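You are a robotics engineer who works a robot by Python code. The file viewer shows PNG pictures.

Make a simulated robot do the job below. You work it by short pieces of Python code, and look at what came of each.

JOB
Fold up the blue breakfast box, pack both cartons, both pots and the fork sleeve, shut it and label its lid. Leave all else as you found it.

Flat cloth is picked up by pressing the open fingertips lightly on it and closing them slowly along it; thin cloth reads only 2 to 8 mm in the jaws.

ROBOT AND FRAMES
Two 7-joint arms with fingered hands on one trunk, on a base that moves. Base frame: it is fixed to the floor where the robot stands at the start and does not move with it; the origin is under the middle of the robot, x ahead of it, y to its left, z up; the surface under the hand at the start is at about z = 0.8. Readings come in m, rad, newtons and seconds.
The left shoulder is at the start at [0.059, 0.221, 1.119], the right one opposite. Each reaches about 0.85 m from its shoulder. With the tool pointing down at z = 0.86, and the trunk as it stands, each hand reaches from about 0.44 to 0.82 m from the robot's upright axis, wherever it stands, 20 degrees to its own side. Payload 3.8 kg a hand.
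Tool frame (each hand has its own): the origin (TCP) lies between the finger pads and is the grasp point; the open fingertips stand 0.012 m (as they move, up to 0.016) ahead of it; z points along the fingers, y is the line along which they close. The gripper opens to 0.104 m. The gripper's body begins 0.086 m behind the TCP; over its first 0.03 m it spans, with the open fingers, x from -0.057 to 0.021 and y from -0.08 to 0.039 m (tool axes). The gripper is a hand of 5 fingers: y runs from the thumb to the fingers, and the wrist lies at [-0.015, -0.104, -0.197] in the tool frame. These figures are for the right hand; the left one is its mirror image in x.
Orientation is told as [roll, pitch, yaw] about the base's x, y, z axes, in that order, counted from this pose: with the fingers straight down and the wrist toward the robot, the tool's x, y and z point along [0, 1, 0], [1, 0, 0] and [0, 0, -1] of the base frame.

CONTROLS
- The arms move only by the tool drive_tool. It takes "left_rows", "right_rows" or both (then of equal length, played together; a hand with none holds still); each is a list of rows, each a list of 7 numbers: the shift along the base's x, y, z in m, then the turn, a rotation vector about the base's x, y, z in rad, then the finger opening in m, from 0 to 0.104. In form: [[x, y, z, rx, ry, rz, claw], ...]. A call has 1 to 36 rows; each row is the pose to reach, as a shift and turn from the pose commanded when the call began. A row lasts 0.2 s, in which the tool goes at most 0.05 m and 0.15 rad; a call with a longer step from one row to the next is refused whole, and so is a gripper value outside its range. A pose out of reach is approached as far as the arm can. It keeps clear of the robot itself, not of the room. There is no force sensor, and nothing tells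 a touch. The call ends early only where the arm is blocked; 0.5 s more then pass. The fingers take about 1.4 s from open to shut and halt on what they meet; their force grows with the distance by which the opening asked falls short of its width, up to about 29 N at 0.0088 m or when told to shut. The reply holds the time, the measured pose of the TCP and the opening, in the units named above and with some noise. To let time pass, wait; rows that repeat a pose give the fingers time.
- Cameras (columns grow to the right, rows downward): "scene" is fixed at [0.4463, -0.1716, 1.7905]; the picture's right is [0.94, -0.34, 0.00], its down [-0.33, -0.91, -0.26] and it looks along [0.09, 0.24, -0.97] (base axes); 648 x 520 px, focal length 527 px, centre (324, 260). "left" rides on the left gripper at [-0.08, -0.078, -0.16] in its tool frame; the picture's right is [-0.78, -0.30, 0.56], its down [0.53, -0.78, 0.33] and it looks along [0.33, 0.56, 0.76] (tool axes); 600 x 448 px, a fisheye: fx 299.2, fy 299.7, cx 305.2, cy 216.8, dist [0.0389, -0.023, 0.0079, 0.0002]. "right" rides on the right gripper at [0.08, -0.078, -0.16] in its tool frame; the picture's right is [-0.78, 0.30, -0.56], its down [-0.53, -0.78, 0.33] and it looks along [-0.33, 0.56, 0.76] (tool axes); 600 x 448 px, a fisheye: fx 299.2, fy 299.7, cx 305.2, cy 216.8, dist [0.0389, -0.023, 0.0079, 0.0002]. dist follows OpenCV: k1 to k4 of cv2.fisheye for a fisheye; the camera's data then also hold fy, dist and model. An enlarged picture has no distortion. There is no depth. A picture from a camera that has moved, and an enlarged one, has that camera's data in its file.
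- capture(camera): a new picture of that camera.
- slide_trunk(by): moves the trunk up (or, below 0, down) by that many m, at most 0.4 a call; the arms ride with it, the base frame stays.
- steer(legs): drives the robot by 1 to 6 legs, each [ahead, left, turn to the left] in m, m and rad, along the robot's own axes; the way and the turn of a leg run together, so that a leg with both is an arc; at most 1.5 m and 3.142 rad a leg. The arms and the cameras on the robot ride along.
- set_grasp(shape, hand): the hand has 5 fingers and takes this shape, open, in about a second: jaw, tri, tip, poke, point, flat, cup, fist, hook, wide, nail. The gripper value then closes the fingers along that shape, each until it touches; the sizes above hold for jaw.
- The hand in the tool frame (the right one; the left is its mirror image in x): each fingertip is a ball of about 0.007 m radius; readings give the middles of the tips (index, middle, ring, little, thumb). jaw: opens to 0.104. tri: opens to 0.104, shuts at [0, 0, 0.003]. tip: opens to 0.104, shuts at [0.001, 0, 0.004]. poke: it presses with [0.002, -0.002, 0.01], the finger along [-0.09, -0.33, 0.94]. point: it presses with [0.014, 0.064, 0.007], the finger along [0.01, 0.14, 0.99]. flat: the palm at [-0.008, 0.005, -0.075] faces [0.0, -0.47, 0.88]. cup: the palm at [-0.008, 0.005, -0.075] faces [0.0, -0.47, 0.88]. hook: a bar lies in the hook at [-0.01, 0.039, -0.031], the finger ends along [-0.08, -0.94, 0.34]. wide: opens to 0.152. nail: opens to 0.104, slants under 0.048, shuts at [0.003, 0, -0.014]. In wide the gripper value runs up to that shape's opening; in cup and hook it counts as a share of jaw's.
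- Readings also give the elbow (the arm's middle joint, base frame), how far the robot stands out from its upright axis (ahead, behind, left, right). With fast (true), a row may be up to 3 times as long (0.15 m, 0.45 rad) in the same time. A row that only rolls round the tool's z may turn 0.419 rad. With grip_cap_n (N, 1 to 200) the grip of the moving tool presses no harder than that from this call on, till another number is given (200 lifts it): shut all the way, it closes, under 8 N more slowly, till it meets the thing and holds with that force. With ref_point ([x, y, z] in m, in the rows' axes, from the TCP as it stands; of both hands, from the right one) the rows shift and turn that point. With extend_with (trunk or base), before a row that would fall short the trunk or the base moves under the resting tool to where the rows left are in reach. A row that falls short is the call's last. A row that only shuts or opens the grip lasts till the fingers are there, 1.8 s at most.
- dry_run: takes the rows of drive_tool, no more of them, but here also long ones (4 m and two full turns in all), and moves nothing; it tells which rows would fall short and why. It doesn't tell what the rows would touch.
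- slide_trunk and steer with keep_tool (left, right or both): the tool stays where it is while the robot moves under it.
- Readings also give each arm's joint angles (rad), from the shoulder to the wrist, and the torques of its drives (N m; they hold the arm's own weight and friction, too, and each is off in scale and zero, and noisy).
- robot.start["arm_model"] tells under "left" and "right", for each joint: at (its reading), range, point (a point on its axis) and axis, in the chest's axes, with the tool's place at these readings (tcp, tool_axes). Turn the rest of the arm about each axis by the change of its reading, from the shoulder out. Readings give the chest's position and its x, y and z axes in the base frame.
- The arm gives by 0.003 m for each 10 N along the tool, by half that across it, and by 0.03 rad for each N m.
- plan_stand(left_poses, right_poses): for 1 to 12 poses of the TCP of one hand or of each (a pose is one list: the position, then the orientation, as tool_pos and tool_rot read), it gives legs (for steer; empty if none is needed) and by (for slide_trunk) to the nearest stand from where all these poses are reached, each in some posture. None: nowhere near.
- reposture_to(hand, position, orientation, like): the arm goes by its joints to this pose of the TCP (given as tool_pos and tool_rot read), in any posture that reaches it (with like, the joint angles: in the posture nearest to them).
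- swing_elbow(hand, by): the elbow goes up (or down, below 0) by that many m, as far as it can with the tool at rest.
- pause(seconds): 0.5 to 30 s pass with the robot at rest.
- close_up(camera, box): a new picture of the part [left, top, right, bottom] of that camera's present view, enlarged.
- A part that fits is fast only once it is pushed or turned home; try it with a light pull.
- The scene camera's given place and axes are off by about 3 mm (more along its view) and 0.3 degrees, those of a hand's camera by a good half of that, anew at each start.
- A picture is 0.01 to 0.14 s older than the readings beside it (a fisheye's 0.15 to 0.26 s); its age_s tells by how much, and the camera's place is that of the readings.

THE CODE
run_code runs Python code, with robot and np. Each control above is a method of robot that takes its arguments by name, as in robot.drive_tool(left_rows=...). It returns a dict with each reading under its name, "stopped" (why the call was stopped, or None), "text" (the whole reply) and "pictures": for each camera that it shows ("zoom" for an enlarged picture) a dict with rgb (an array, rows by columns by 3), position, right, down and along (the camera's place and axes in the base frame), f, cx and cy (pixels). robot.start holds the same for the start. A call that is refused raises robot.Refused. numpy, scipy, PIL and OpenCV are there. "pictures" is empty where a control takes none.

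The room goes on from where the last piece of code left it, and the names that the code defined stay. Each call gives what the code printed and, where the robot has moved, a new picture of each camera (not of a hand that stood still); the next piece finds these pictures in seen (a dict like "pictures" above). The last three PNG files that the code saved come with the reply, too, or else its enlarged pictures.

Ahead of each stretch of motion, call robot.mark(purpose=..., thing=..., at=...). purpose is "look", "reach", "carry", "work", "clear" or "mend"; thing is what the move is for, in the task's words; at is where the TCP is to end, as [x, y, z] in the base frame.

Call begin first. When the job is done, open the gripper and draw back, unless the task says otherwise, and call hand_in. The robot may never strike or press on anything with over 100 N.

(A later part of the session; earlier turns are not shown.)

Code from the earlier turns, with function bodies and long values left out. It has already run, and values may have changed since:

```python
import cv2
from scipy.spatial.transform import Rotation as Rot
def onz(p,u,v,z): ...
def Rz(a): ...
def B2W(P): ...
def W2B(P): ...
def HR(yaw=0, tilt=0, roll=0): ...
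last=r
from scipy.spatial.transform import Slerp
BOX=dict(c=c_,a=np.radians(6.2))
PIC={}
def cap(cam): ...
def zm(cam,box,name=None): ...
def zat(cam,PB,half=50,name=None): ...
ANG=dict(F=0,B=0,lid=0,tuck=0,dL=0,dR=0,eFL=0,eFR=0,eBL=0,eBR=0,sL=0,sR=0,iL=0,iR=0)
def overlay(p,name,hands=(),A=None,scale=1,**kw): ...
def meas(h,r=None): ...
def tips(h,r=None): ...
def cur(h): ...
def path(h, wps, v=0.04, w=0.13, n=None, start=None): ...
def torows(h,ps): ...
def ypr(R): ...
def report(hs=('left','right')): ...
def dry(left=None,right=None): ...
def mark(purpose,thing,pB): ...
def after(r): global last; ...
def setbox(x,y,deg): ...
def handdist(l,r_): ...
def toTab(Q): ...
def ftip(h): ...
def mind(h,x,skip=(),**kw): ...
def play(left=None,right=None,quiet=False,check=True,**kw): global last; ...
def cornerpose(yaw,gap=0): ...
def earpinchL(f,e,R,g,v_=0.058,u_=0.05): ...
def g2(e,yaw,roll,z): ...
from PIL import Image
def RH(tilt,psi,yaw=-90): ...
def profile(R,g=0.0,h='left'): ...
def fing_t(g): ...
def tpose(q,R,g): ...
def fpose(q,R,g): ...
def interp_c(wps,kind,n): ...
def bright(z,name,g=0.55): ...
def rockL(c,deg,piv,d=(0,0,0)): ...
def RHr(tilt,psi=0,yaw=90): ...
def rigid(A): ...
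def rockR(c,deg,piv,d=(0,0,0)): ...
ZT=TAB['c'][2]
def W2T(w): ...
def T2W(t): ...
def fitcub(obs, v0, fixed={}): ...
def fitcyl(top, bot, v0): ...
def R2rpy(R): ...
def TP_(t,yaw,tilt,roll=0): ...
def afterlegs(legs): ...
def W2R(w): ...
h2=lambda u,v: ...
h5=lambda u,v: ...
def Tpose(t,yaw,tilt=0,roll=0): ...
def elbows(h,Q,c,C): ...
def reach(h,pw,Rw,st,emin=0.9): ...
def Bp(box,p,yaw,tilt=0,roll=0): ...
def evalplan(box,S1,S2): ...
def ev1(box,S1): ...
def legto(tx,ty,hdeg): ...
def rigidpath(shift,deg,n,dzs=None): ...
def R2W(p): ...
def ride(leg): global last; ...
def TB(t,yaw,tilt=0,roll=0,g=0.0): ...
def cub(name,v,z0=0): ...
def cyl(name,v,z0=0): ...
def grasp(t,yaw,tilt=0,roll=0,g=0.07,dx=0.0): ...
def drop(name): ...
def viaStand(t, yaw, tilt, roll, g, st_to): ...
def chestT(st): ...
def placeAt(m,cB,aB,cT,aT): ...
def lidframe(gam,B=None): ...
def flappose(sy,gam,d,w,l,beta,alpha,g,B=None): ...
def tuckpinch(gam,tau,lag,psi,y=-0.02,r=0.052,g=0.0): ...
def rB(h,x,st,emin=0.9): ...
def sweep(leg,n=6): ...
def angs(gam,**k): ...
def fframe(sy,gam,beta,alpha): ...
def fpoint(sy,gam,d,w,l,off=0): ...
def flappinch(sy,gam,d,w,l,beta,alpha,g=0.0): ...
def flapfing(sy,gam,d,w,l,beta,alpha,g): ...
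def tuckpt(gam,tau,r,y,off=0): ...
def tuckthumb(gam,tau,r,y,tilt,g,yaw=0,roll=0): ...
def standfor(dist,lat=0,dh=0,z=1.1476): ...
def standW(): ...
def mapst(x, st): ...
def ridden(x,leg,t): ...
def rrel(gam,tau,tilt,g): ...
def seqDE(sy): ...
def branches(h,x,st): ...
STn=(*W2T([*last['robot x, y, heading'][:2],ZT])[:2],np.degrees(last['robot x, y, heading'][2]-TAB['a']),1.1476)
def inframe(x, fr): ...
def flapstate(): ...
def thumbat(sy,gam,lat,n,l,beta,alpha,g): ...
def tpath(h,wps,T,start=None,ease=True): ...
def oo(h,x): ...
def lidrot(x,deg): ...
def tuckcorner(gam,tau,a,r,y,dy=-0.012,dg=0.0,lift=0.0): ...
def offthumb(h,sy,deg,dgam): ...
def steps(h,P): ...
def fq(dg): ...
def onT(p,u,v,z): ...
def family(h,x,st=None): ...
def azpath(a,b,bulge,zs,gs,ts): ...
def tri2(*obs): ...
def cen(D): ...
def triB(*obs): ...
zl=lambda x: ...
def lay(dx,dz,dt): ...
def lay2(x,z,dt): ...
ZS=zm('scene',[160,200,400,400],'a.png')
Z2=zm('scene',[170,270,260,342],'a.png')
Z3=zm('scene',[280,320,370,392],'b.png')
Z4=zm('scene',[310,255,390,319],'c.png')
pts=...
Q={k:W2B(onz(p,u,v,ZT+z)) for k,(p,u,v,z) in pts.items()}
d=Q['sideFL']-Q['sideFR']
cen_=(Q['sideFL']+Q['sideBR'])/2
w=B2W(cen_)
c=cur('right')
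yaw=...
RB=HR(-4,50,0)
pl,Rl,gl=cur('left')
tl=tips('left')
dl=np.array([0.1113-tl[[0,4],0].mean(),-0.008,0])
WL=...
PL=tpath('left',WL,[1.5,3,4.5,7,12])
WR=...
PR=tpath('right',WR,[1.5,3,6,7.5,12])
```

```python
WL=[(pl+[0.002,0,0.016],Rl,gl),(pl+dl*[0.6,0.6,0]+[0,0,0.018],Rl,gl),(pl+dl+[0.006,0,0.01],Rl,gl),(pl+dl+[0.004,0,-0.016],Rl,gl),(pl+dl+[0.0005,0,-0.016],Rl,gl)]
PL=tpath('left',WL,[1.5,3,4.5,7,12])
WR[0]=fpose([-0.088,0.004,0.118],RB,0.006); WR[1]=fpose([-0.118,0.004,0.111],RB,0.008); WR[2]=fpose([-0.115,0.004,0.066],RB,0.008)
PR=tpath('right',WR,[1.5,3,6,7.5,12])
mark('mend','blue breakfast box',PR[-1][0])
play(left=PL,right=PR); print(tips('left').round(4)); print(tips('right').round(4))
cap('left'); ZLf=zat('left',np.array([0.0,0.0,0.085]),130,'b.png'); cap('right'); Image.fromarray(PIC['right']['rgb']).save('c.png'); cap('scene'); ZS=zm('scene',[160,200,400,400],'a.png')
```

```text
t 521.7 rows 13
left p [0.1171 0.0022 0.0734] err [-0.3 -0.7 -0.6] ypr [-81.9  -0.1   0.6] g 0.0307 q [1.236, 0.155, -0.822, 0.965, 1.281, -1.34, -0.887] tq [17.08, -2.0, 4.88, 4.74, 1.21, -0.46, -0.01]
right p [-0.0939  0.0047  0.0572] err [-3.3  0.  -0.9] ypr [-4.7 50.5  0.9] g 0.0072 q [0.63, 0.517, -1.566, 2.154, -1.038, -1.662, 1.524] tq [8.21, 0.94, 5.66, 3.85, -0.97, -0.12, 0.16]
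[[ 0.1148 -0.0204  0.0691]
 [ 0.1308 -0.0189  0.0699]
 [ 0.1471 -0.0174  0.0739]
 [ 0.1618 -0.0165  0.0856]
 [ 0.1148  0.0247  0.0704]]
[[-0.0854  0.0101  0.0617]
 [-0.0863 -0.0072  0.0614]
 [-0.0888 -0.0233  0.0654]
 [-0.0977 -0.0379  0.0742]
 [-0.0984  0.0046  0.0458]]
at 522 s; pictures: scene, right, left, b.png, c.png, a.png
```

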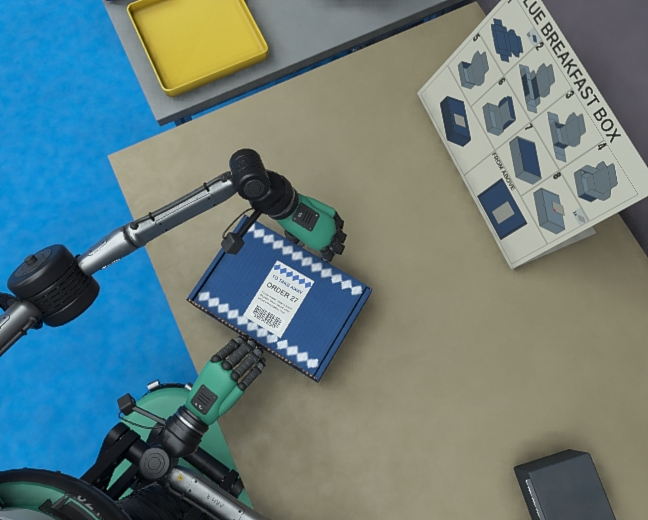

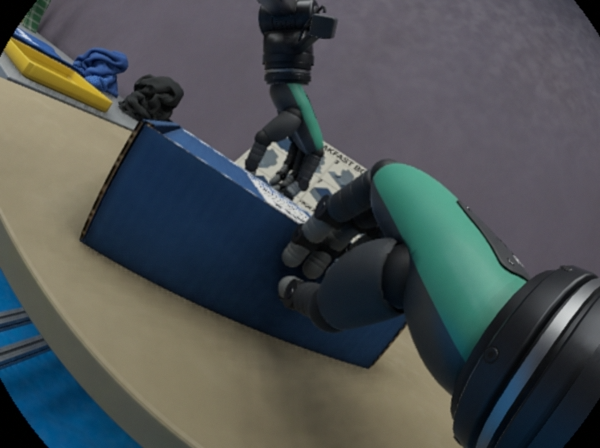

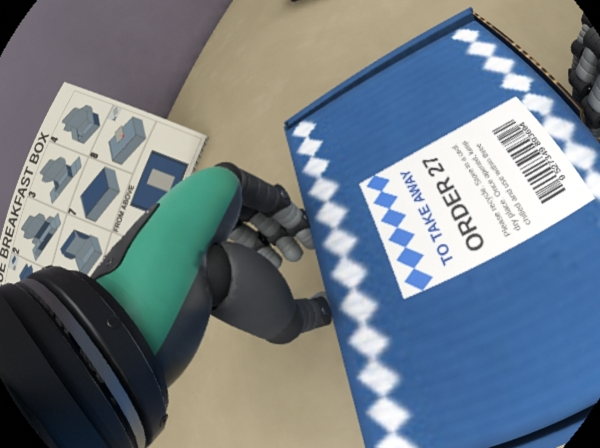

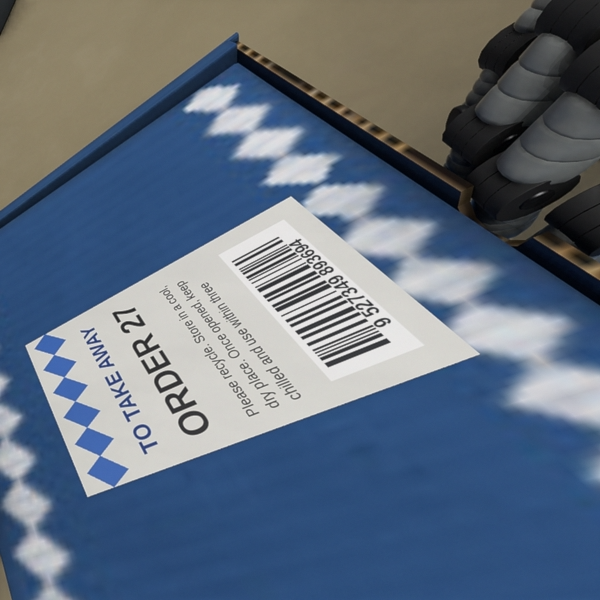

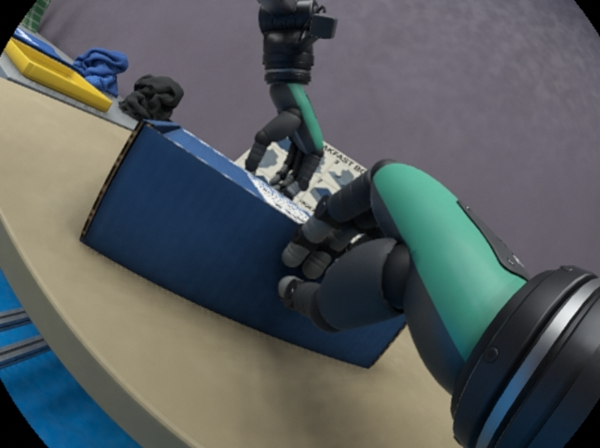

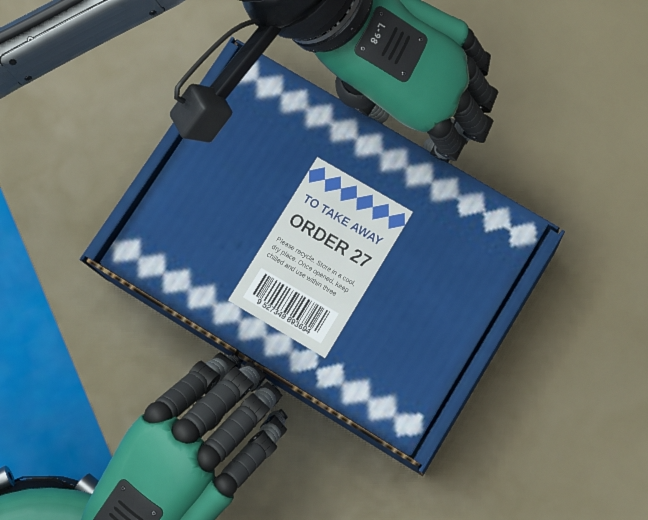

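```python
D4=np.array([onz(ZS,u,v,ZT+z) for u,v,z in ((523,234,0.082),(127,250,0.077),(408,424,0.077))]); d=D4[1]-D4[2]; a=np.arctan2(d[1],d[0])-np.pi/2; cL=(D4[0]+D4[1])/2; cc=cL-Rz(a)@[0.002,0,0]; setbox(cc[0],cc[1],np.degrees(a)); print(BOX); ANG.update(B=90,F=90,lid=92.2,tuck=88)
LC=[triB((ZS,317,157),(ZLf,87,496)),triB((ZS,413,212),(ZLf,25,345)),triB((ZS,228,300),(ZLf,480,355)),triB((ZS,324,358),(ZLf,291,196))]; print(*LC,sep='\n')
print([W2B(onz(ZS,u,v,ZT+z)).round(4) for u,v,z in ((317,157,0.081),(413,212,0.081),(228,300,0.077),(324,358,0.077))])
print(tips('left').round(4))
zs=lambda x:0.0765+(x+0.065)*0.042
def rubR(x,y,dz,tilt=8,yaw=-4,g=0.0):
    R=HR(yaw,tilt,0); return (np.array([x,y,zs(x)+0.007+dz])-R@[0,0,0.0035]-np.array([-0.0015,0,-0.0026]),R,g)
for x in (-0.052,0,0.03,0.04): print(x,handdist(meas('left'),rubR(x,0.005,0)),handdist(meas('left'),rubR(x,0.005,0,12,-12)),branches('right',rubR(x,0.005,0),STn)[0])
```

```text
{'c': array([0.43742878, 0.02891487, 0.8038    ]), 'a': np.float64(0.682074248714356)}
(array([0.048 , 0.0367, 0.0768]), [1.7, 1.7])
(array([ 0.0485, -0.0401,  0.0797]), [1.9, 1.9])
(array([-0.066 ,  0.0353,  0.0815]), [2.2, 2.2])
(array([-0.0657, -0.0402,  0.0801]), [2.2, 2.2])
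[array([0.0489, 0.0361, 0.081 ]), array([ 0.0502, -0.0401,  0.081 ]), array([-0.0645,  0.0345,  0.077 ]), array([-0.0637, -0.041 ,  0.077 ])]
[[ 0.099  -0.0247  0.0691]
 [ 0.1151 -0.0238  0.0699]
 [ 0.1315 -0.0228  0.0739]
 [ 0.1462 -0.0225  0.0856]
 [ 0.1006  0.0203  0.0704]]
-0.052 (np.float64(0.064), 'cam', 'palm') (np.float64(0.067), 'cam', 'palm') (0.35, [2.2, 0.4, -2.2, 2.2, 0.9, -1.2, 2.0])
0 (np.float64(0.043), 'th2', 'idx1') (np.float64(0.045), 'th2', 'idx1') (0.53, [1.9, 0.5, -1.9, 2.0, 0.8, -1.3, 1.8])
0.03 (np.float64(0.013), 'th2', 'idx1') (np.float64(0.016), 'th2', 'idx1') (0.64, [1.8, 0.5, -1.8, 1.9, 0.7, -1.3, 1.6])
0.04 (np.float64(0.003), 'th2', 'idx1') (np.float64(0.006), 'th2', 'idx1') (0.67, [1.8, 0.5, -1.8, 1.8, 0.8, -1.3, 1.6])
at 522 s; pictures: none, as the robot has not moved
```

```python
def rubR(x,dz,tilt=10,y=0.005):
    R=HR(-8,tilt,5); return (np.array([x,y,zs(x)+0.007+dz+0.001])-R@[0,0,0.0035]-np.array([-0.0015,0,-0.0026]),R,0.0)
p,R,g=cur('right'); sl=Slerp([0,1],Rot.from_matrix([R,rubR(0,0)[1]]))
W=[(p+[-0.012,0,0.012],sl(0.1).as_matrix(),0.005),(np.array([-0.108,0.004,0.105]),sl(0.55).as_matrix(),0.0),rubR(-0.07,0.028),rubR(-0.054,0.008),rubR(-0.054,-0.0035),rubR(-0.043,-0.0035)]
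PR=tpath('right',W,[1.3,4.3,7.3,9,10.5,12]); print(steps('right',PR),[mind('right',(x[0]+[-0.0015,0,-0.0026],x[1],x[2])) for x in PR],min(handdist(meas('left'),x)[0] for x in PR))
dry(right=PR+[rubR(0.03,-0.0035,14)])
```

```text
(np.float64(0.017), 0.105) [(0.003, 'F/idx'), (0.009, 'F/idx'), (0.007, 'F/idx'), (0.011, 'F/idx'), (0.013, 'F/idx'), (0.015, 'F/mid'), (0.022, 'F/th'), (0.025, 'lid/mid'), (0.012, 'lid/mid'), (0.001, 'lid/mid'), (-0.005, 'lid/mid'), (-0.005, 'lid/mid'), (-0.005, 'lid/mid')] 0.063
14 every row is in reach
right fingertips at the last pose, as now bent (base frame): [[0.462, 0.061, 0.892], [0.471, 0.047, 0.889], [0.482, 0.033, 0.892], [0.488, 0.02, 0.903], [0.448, 0.046, 0.886]]
at 522 s; pictures: scene
```

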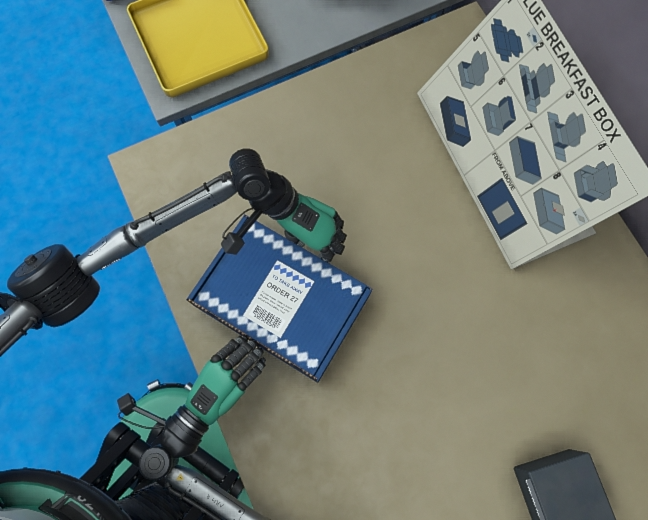

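```python
mark('work','label',rubR(0.03,0)[0])
play(right=PR); print(tips('right').round(4))
cap('left'); ZLf=zat('left',np.array([0.0,0.0,0.085]),130,'b.png'); cap('right'); Image.fromarray(PIC['right']['rgb']).save('c.png'); cap('scene'); ZS=zm('scene',[160,200,400,400],'a.png')
```

```text
t 524.6 rows 13
right p [-0.0459  0.0053  0.0891] err [-3.7  0.5  1.1] ypr [-8.3 10.3  5.5] g 0.0 q [0.702, 0.36, -0.937, 2.161, -0.012, -1.714, 1.107] tq [6.7, 1.15, 2.9, 0.4, -0.21, 0.06, 0.07]
[[-0.0381  0.0105  0.0868]
 [-0.0449 -0.0057  0.0867]
 [-0.0462 -0.0229  0.0874]
 [-0.0487 -0.0381  0.0971]
 [-0.0474  0.0055  0.0868]]
at 525 s; pictures: scene, right, b.png, c.png, a.png
```

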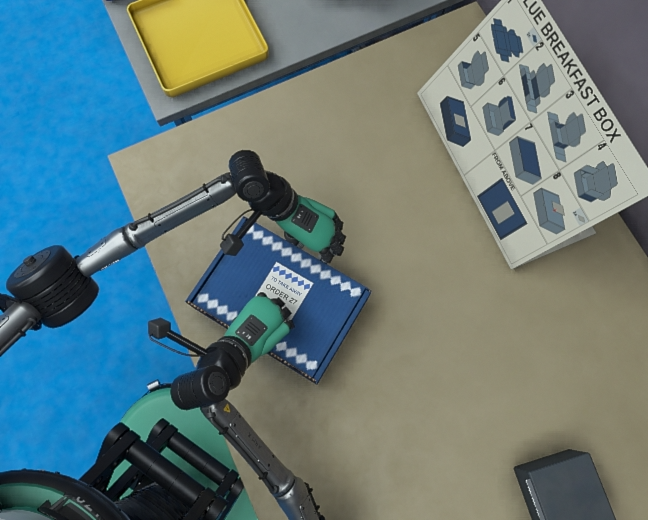

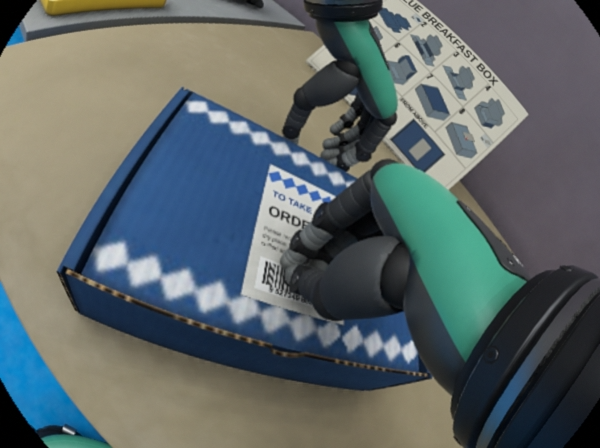

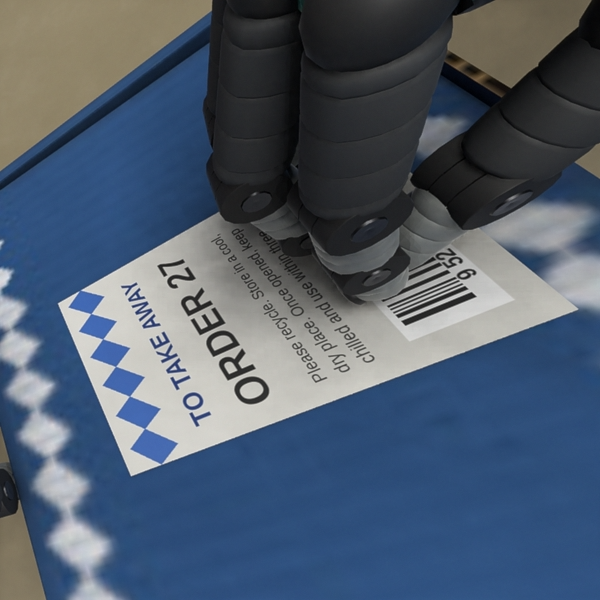

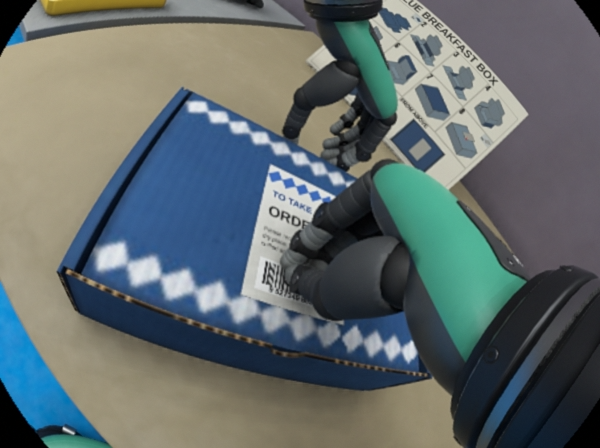

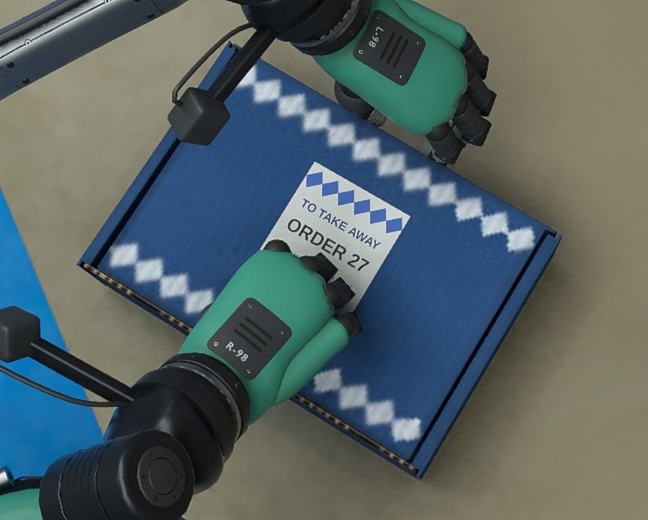

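```python
p,R,g=cur('right'); EN=(np.array([0.033,0.005,p[2]+0.003]),HR(-8,14,5),0.0)
PR=tpath('right',[EN],[7]); print(handdist(meas('left'),(EN[0]+[-0.003,0,0],EN[1],0.0)))
mark('work','label',EN[0])
play(right=PR); print(tips('right').round(4)); report(('left',))
cap('left'); ZLf=zat('left',np.array([0.0,0.0,0.085]),130,'b.png'); cap('right'); Image.fromarray(PIC['right']['rgb']).save('c.png'); cap('scene'); ZS=zm('scene',[160,200,400,400],'a.png')
```

```text
(np.float64(0.018), 'th2', 'idx1')
t 526.7 rows 8
right p [0.0313 0.0052 0.0925] err [-1.7  0.2  1.5] ypr [-8.2 14.3  5.6] g 0.0 q [0.803, 0.318, -0.913, 1.934, 0.002, -1.541, 1.072] tq [9.73, -0.41, 4.19, 1.49, -0.35, 0.05, 0.03]
[[ 0.0392  0.0104  0.0907]
 [ 0.0318 -0.0054  0.0891]
 [ 0.0312 -0.0229  0.091 ]
 [ 0.0293 -0.0388  0.1006]
 [ 0.0299  0.0054  0.0901]]
left p [ 0.1005 -0.0029  0.0745] err [-1.9 -1.4  0.5] ypr [-83.9  -0.2   0.5] g 0.0288 q [1.234, 0.157, -0.824, 0.969, 1.281, -1.344, -0.883] tq [16.36, -1.76, 4.92, 4.82, 0.92, -0.21, 0.02]
at 527 s; pictures: scene, right, b.png, c.png, a.png
```

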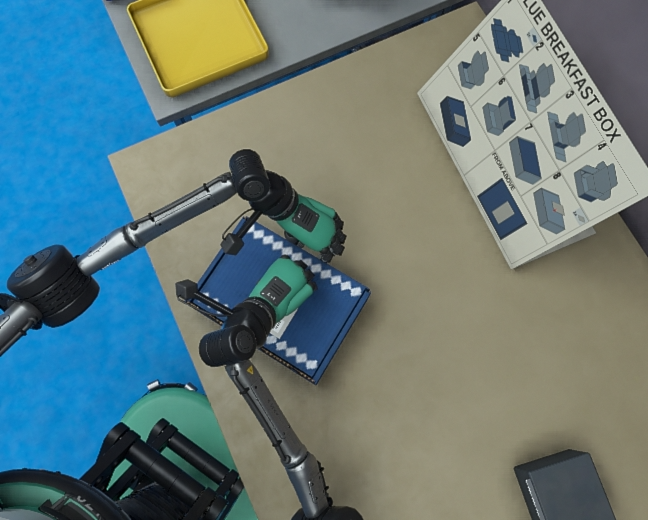

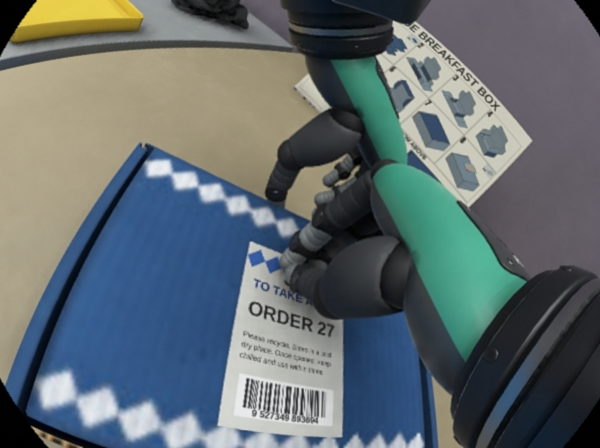

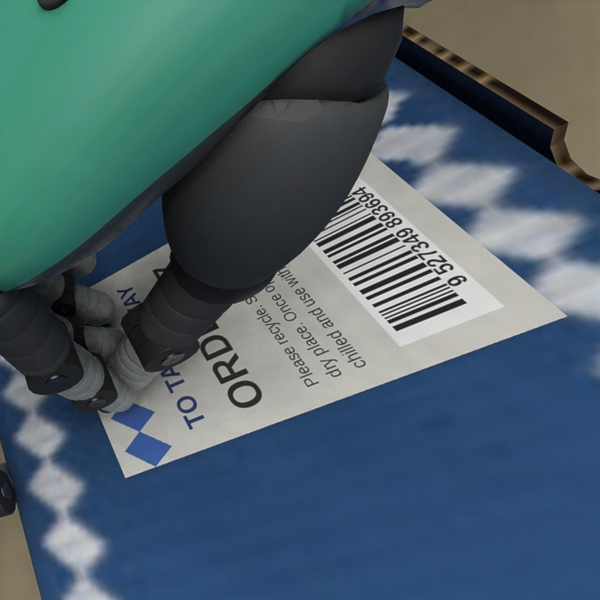

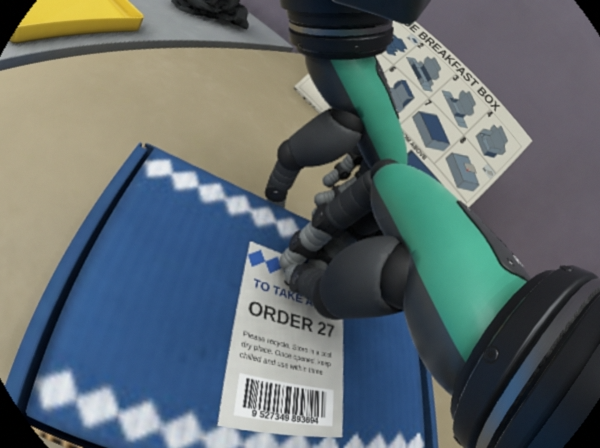

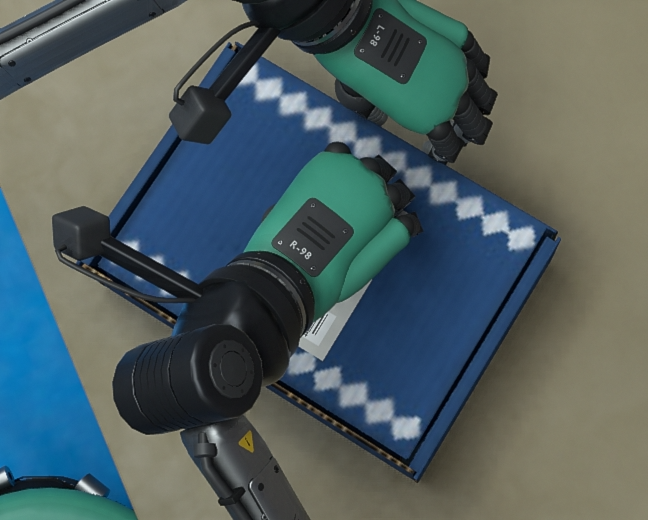

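```python
p,R,g=cur('right'); R1=HR(-8,10,3); R2=HR(-8,14,3)
W=[(p+[-0.008,0.002,0.014],R,0.0),(np.array([-0.048,0.021,0.103]),R1,0.0),(np.array([-0.055,0.023,0.0885]),R1,0.0),(np.array([0.031,0.023,0.0915]),R2,0.0)]
PR=tpath('right',W,[1.3,4,6,13]); print(steps('right',PR),min(handdist(meas('left'),x) for x in PR),[x[0].round(3).tolist() for x in PR])
if min(handdist(meas('left'),x)[0] for x in PR)>0.008:
    mark('work','label',PR[-1][0])
    play(right=PR); print(tips('right').round(4))
```

```text
(np.float64(0.034), 0.029) (np.float64(0.015), 'th2', 'idx1') [[0.031, 0.005, 0.098], [0.022, 0.008, 0.105], [-0.007, 0.013, 0.105], [-0.04, 0.019, 0.104], [-0.051, 0.022, 0.1], [-0.054, 0.023, 0.091], [-0.055, 0.023, 0.089], [-0.051, 0.023, 0.089], [-0.044, 0.023, 0.089], [-0.033, 0.023, 0.089], [-0.019, 0.023, 0.089], [-0.002, 0.023, 0.09], [0.019, 0.023, 0.091], [0.031, 0.023, 0.092]]
t 530.1 rows 14
right p [0.0277 0.0231 0.0916] err [-3.3  0.1  0.1] ypr [-8.1 14.2  3.6] g 0.0 q [0.833, 0.258, -0.955, 1.892, -0.035, -1.588, 1.075] tq [9.54, -0.42, 3.92, 1.88, -0.48, 0.24, 0.12]
[[ 0.0366  0.0286  0.0886]
 [ 0.0299  0.0118  0.0883]
 [ 0.0274 -0.0051  0.091 ]
 [ 0.0255 -0.0207  0.1012]
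 [ 0.0278  0.0223  0.0902]]
at 530 s; pictures: scene, right
```

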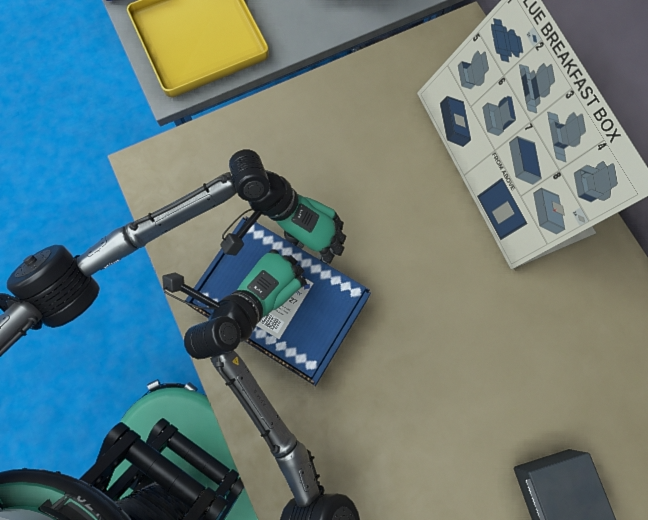

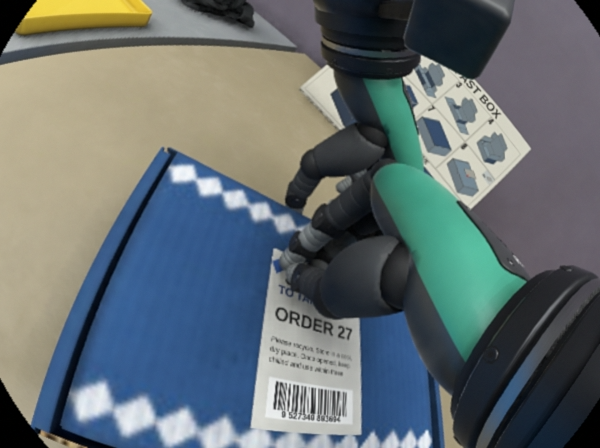

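```python
p,R,g=cur('right'); pl,Rl,gl=cur('left')
WR=[(p+[-0.002,0,0.02],R,0.0),(np.array([0.005,-0.06,0.16]),HR(-12,20,3),0.04),(np.array([-0.01,-0.25,0.19]),HR(-25,30,0),0.104)]
WL=[(pl+[0.012,0,0.0],Rl,gl),(pl+[0.02,0.004,0.045],Rl,0.04),(np.array([0.10,0.11,0.165]),HR(-70,8,0),0.07),(np.array([0.04,0.25,0.19]),HR(-50,20,0),0.104)]
PR=tpath('right',WR,[1.5,5,11]); PL=tpath('left',WL,[1.5,3.5,7,11])
print(steps('left',PL),steps('right',PR),[handdist(a,b)[0] for a,b in zip(PL,PR)],[mind('left',x)[0] for x in PL],[mind('right',x)[0] for x in PR])
if min(handdist(a,b)[0] for a,b in zip(PL,PR))>0.01 and max(steps('left',PL)[0],steps('right',PR)[0])<0.05:
    mark('clear','blue breakfast box',PR[-1][0])
    play(left=PL,right=PR)
    cap('scene'); ZS=zm('scene',[160,200,400,400],'a.png'); cap('left'); ZLf=zat('left',np.array([0.0,0.0,0.06]),130,'b.png'); cap('right'); ZR=zat('right',np.array([0.0,0.0,0.06]),130,'c.png')
```

```text
(np.float64(0.042), 0.102) (np.float64(0.035), 0.051) [np.float64(0.021), np.float64(0.024), np.float64(0.034), np.float64(0.05), np.float64(0.062), np.float64(0.096), np.float64(0.139), np.float64(0.178), np.float64(0.222), np.float64(0.269), np.float64(0.31), np.float64(0.334)] [0.003, 0.01, 0.017, 0.034, 0.044, 0.053, 0.059, 0.073, 0.092, 0.102, 0.12, 0.132] [0.005, 0.019, 0.031, 0.045, 0.057, 0.063, 0.068, 0.065, 0.069, 0.081, 0.1, 0.112]
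t 533.0 rows 12
left p [0.0387 0.2467 0.1923] err [-1.3 -3.3  2.3] ypr [-50.4  19.8   0.5] g 0.0982 q [0.604, 1.012, -0.199, 1.888, 1.55, -1.087, -0.433] tq [10.66, 7.26, 8.19, 2.88, 0.37, 1.1, -0.01]
right p [-0.0122 -0.2492  0.1869] err [-2.2  0.8 -3.1] ypr [-25.2  30.4   0.5] g 0.0872 q [0.546, 0.96, -0.496, 2.407, 0.021, -1.587, 1.157] tq [9.5, 5.01, 6.05, 2.83, -1.17, 0.41, 0.1]
at 535 s; pictures: scene, right, left, a.png, b.png, c.png
```

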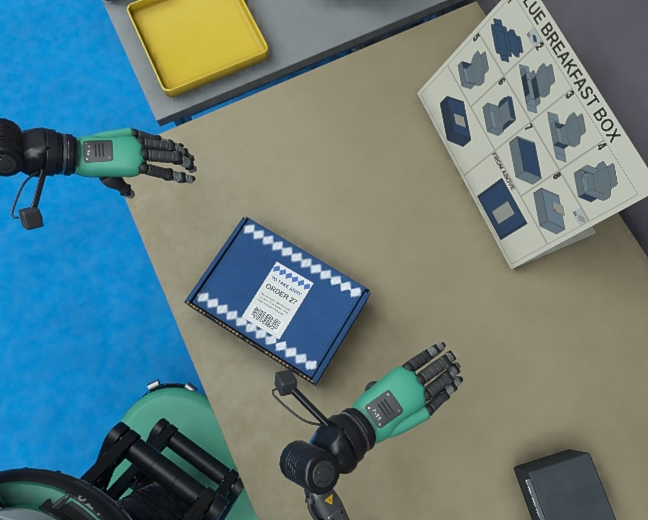

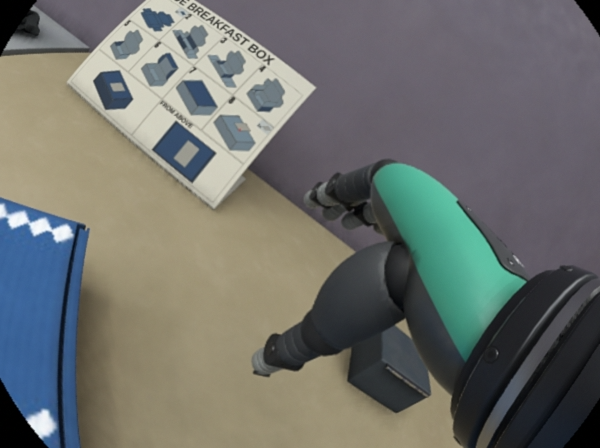

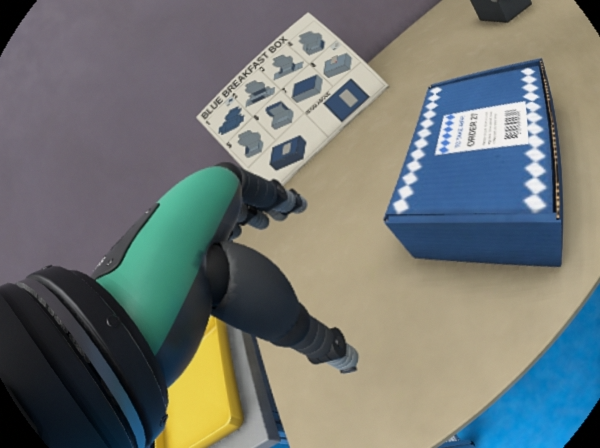

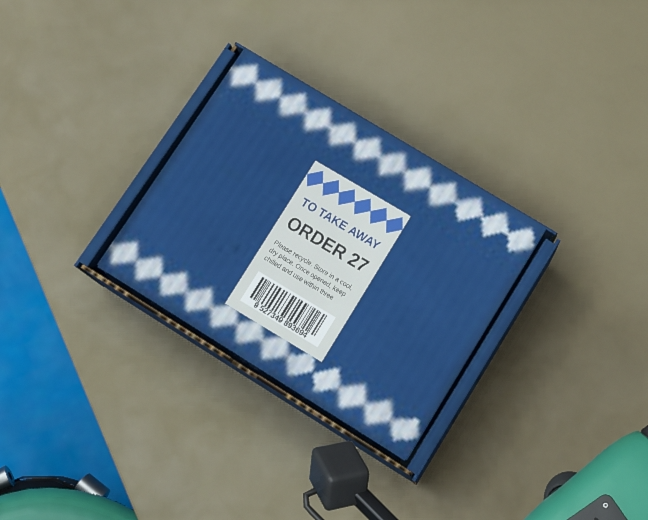

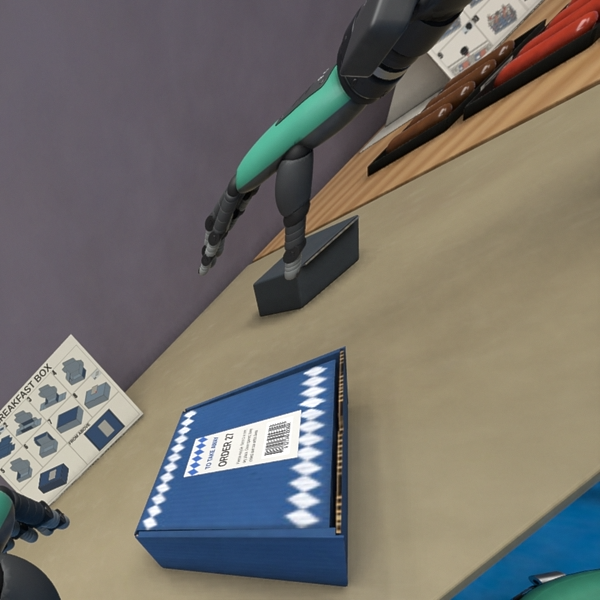

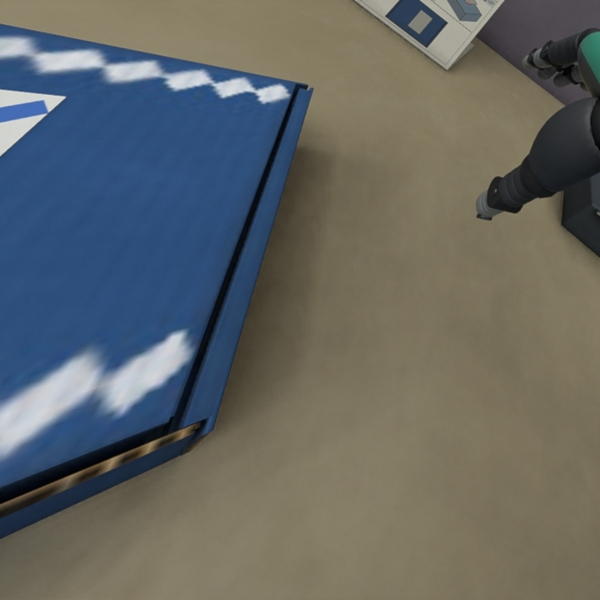

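```python
ZA=ZS; r=robot.pause(seconds=4); after(r); cap('scene'); ZS=zm('scene',[160,200,400,400])
def shift(a,b,box):
    l,t,r_,bt=box; A=cv2.cvtColor(a,cv2.COLOR_RGB2GRAY).astype(np.float32)[t:bt,l:r_]; B_=cv2.cvtColor(b,cv2.COLOR_RGB2GRAY).astype(np.float32)[t:bt,l:r_]
    return np.round(cv2.phaseCorrelate(A,B_,cv2.createHanningWindow(A.shape[::-1],cv2.CV_32F))[0],2)
print('drift px',shift(ZA['rgb'],ZS['rgb'],(100,220,330,370)))
D=np.array([W2B(onz(ZS,u,v,ZT+z)) for u,v,z in ((244,75,0.0825),(520,239,0.0825),(123,252,0.079),(405,429,0.079))]); L=np.array([W2B(onz(ZS,u,v,ZT+z)) for u,v,z in ((315,161,0.082),(410,216,0.082),(225,304,0.0795),(321,361,0.0795))])
print('label - lid centre',(L.mean(0)-D.mean(0)).round(4),cen(L)[1:],cen(D)[1:])
s0=robot.start['pictures']['scene']['rgb']; Image.fromarray(np.hstack([s0,PIC['scene']['rgb']])).save('a.png')
cap('left'); zm('left',[370,40,580,280],'b.png')
print(last['left_finger_gap'],last['right_finger_gap'],[toTab(np.array([-0.0915,s*0.133,0])).round(3) for s in (1,-1)])
```

```text
drift px [ 0.01 -0.  ]
label - lid centre [-0.009  -0.0029  0.    ] (np.float64(0.1134), np.float64(0.0751), np.float64(0.53), np.float64(0.85)) (np.float64(0.1464), np.float64(0.2226), np.float64(-0.4), np.float64(-0.23))
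0.1009 0.0979 [array([-0.075, -0.104,  0.   ]), array([ 0.069, -0.327,  0.   ])]
at 542 s; pictures: scene, a.png, b.png
```

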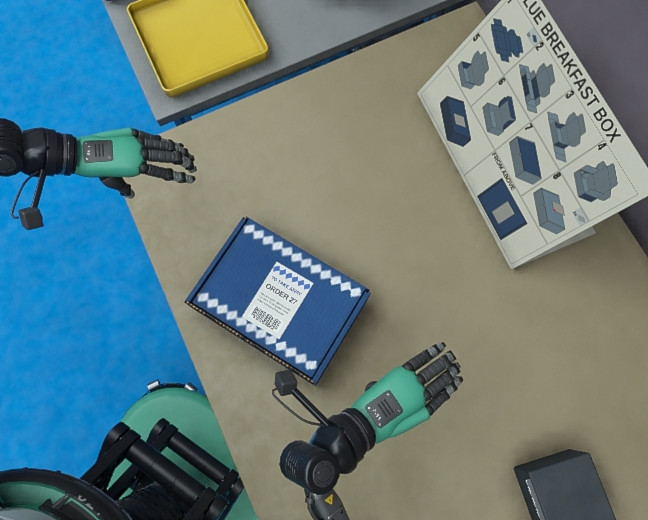

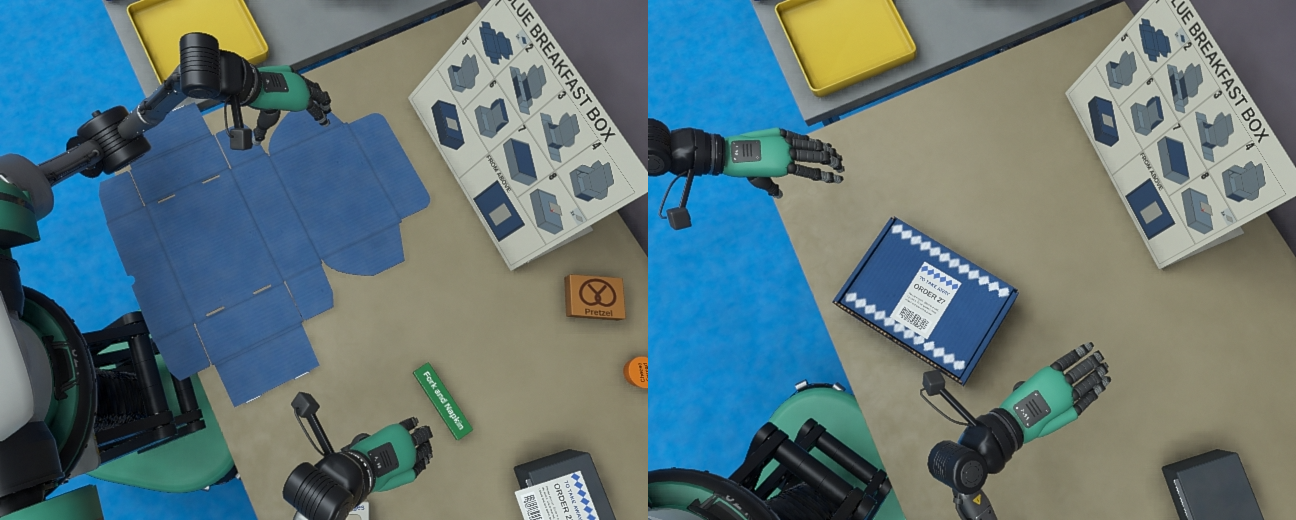

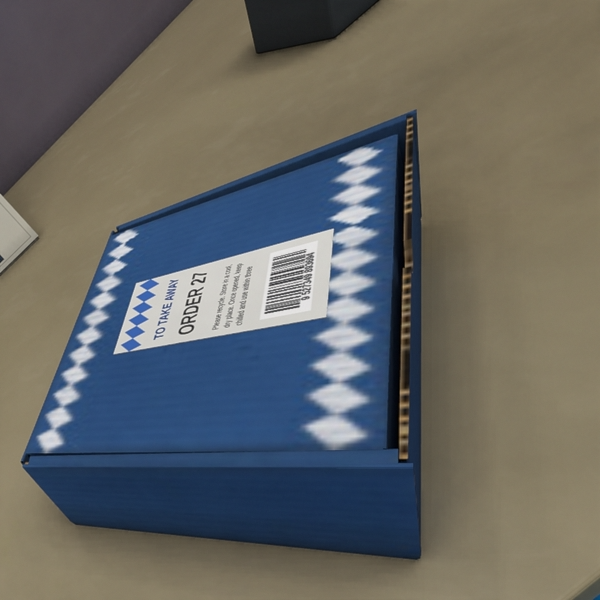

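Request:
hand_in()

```text
Handed in.
```

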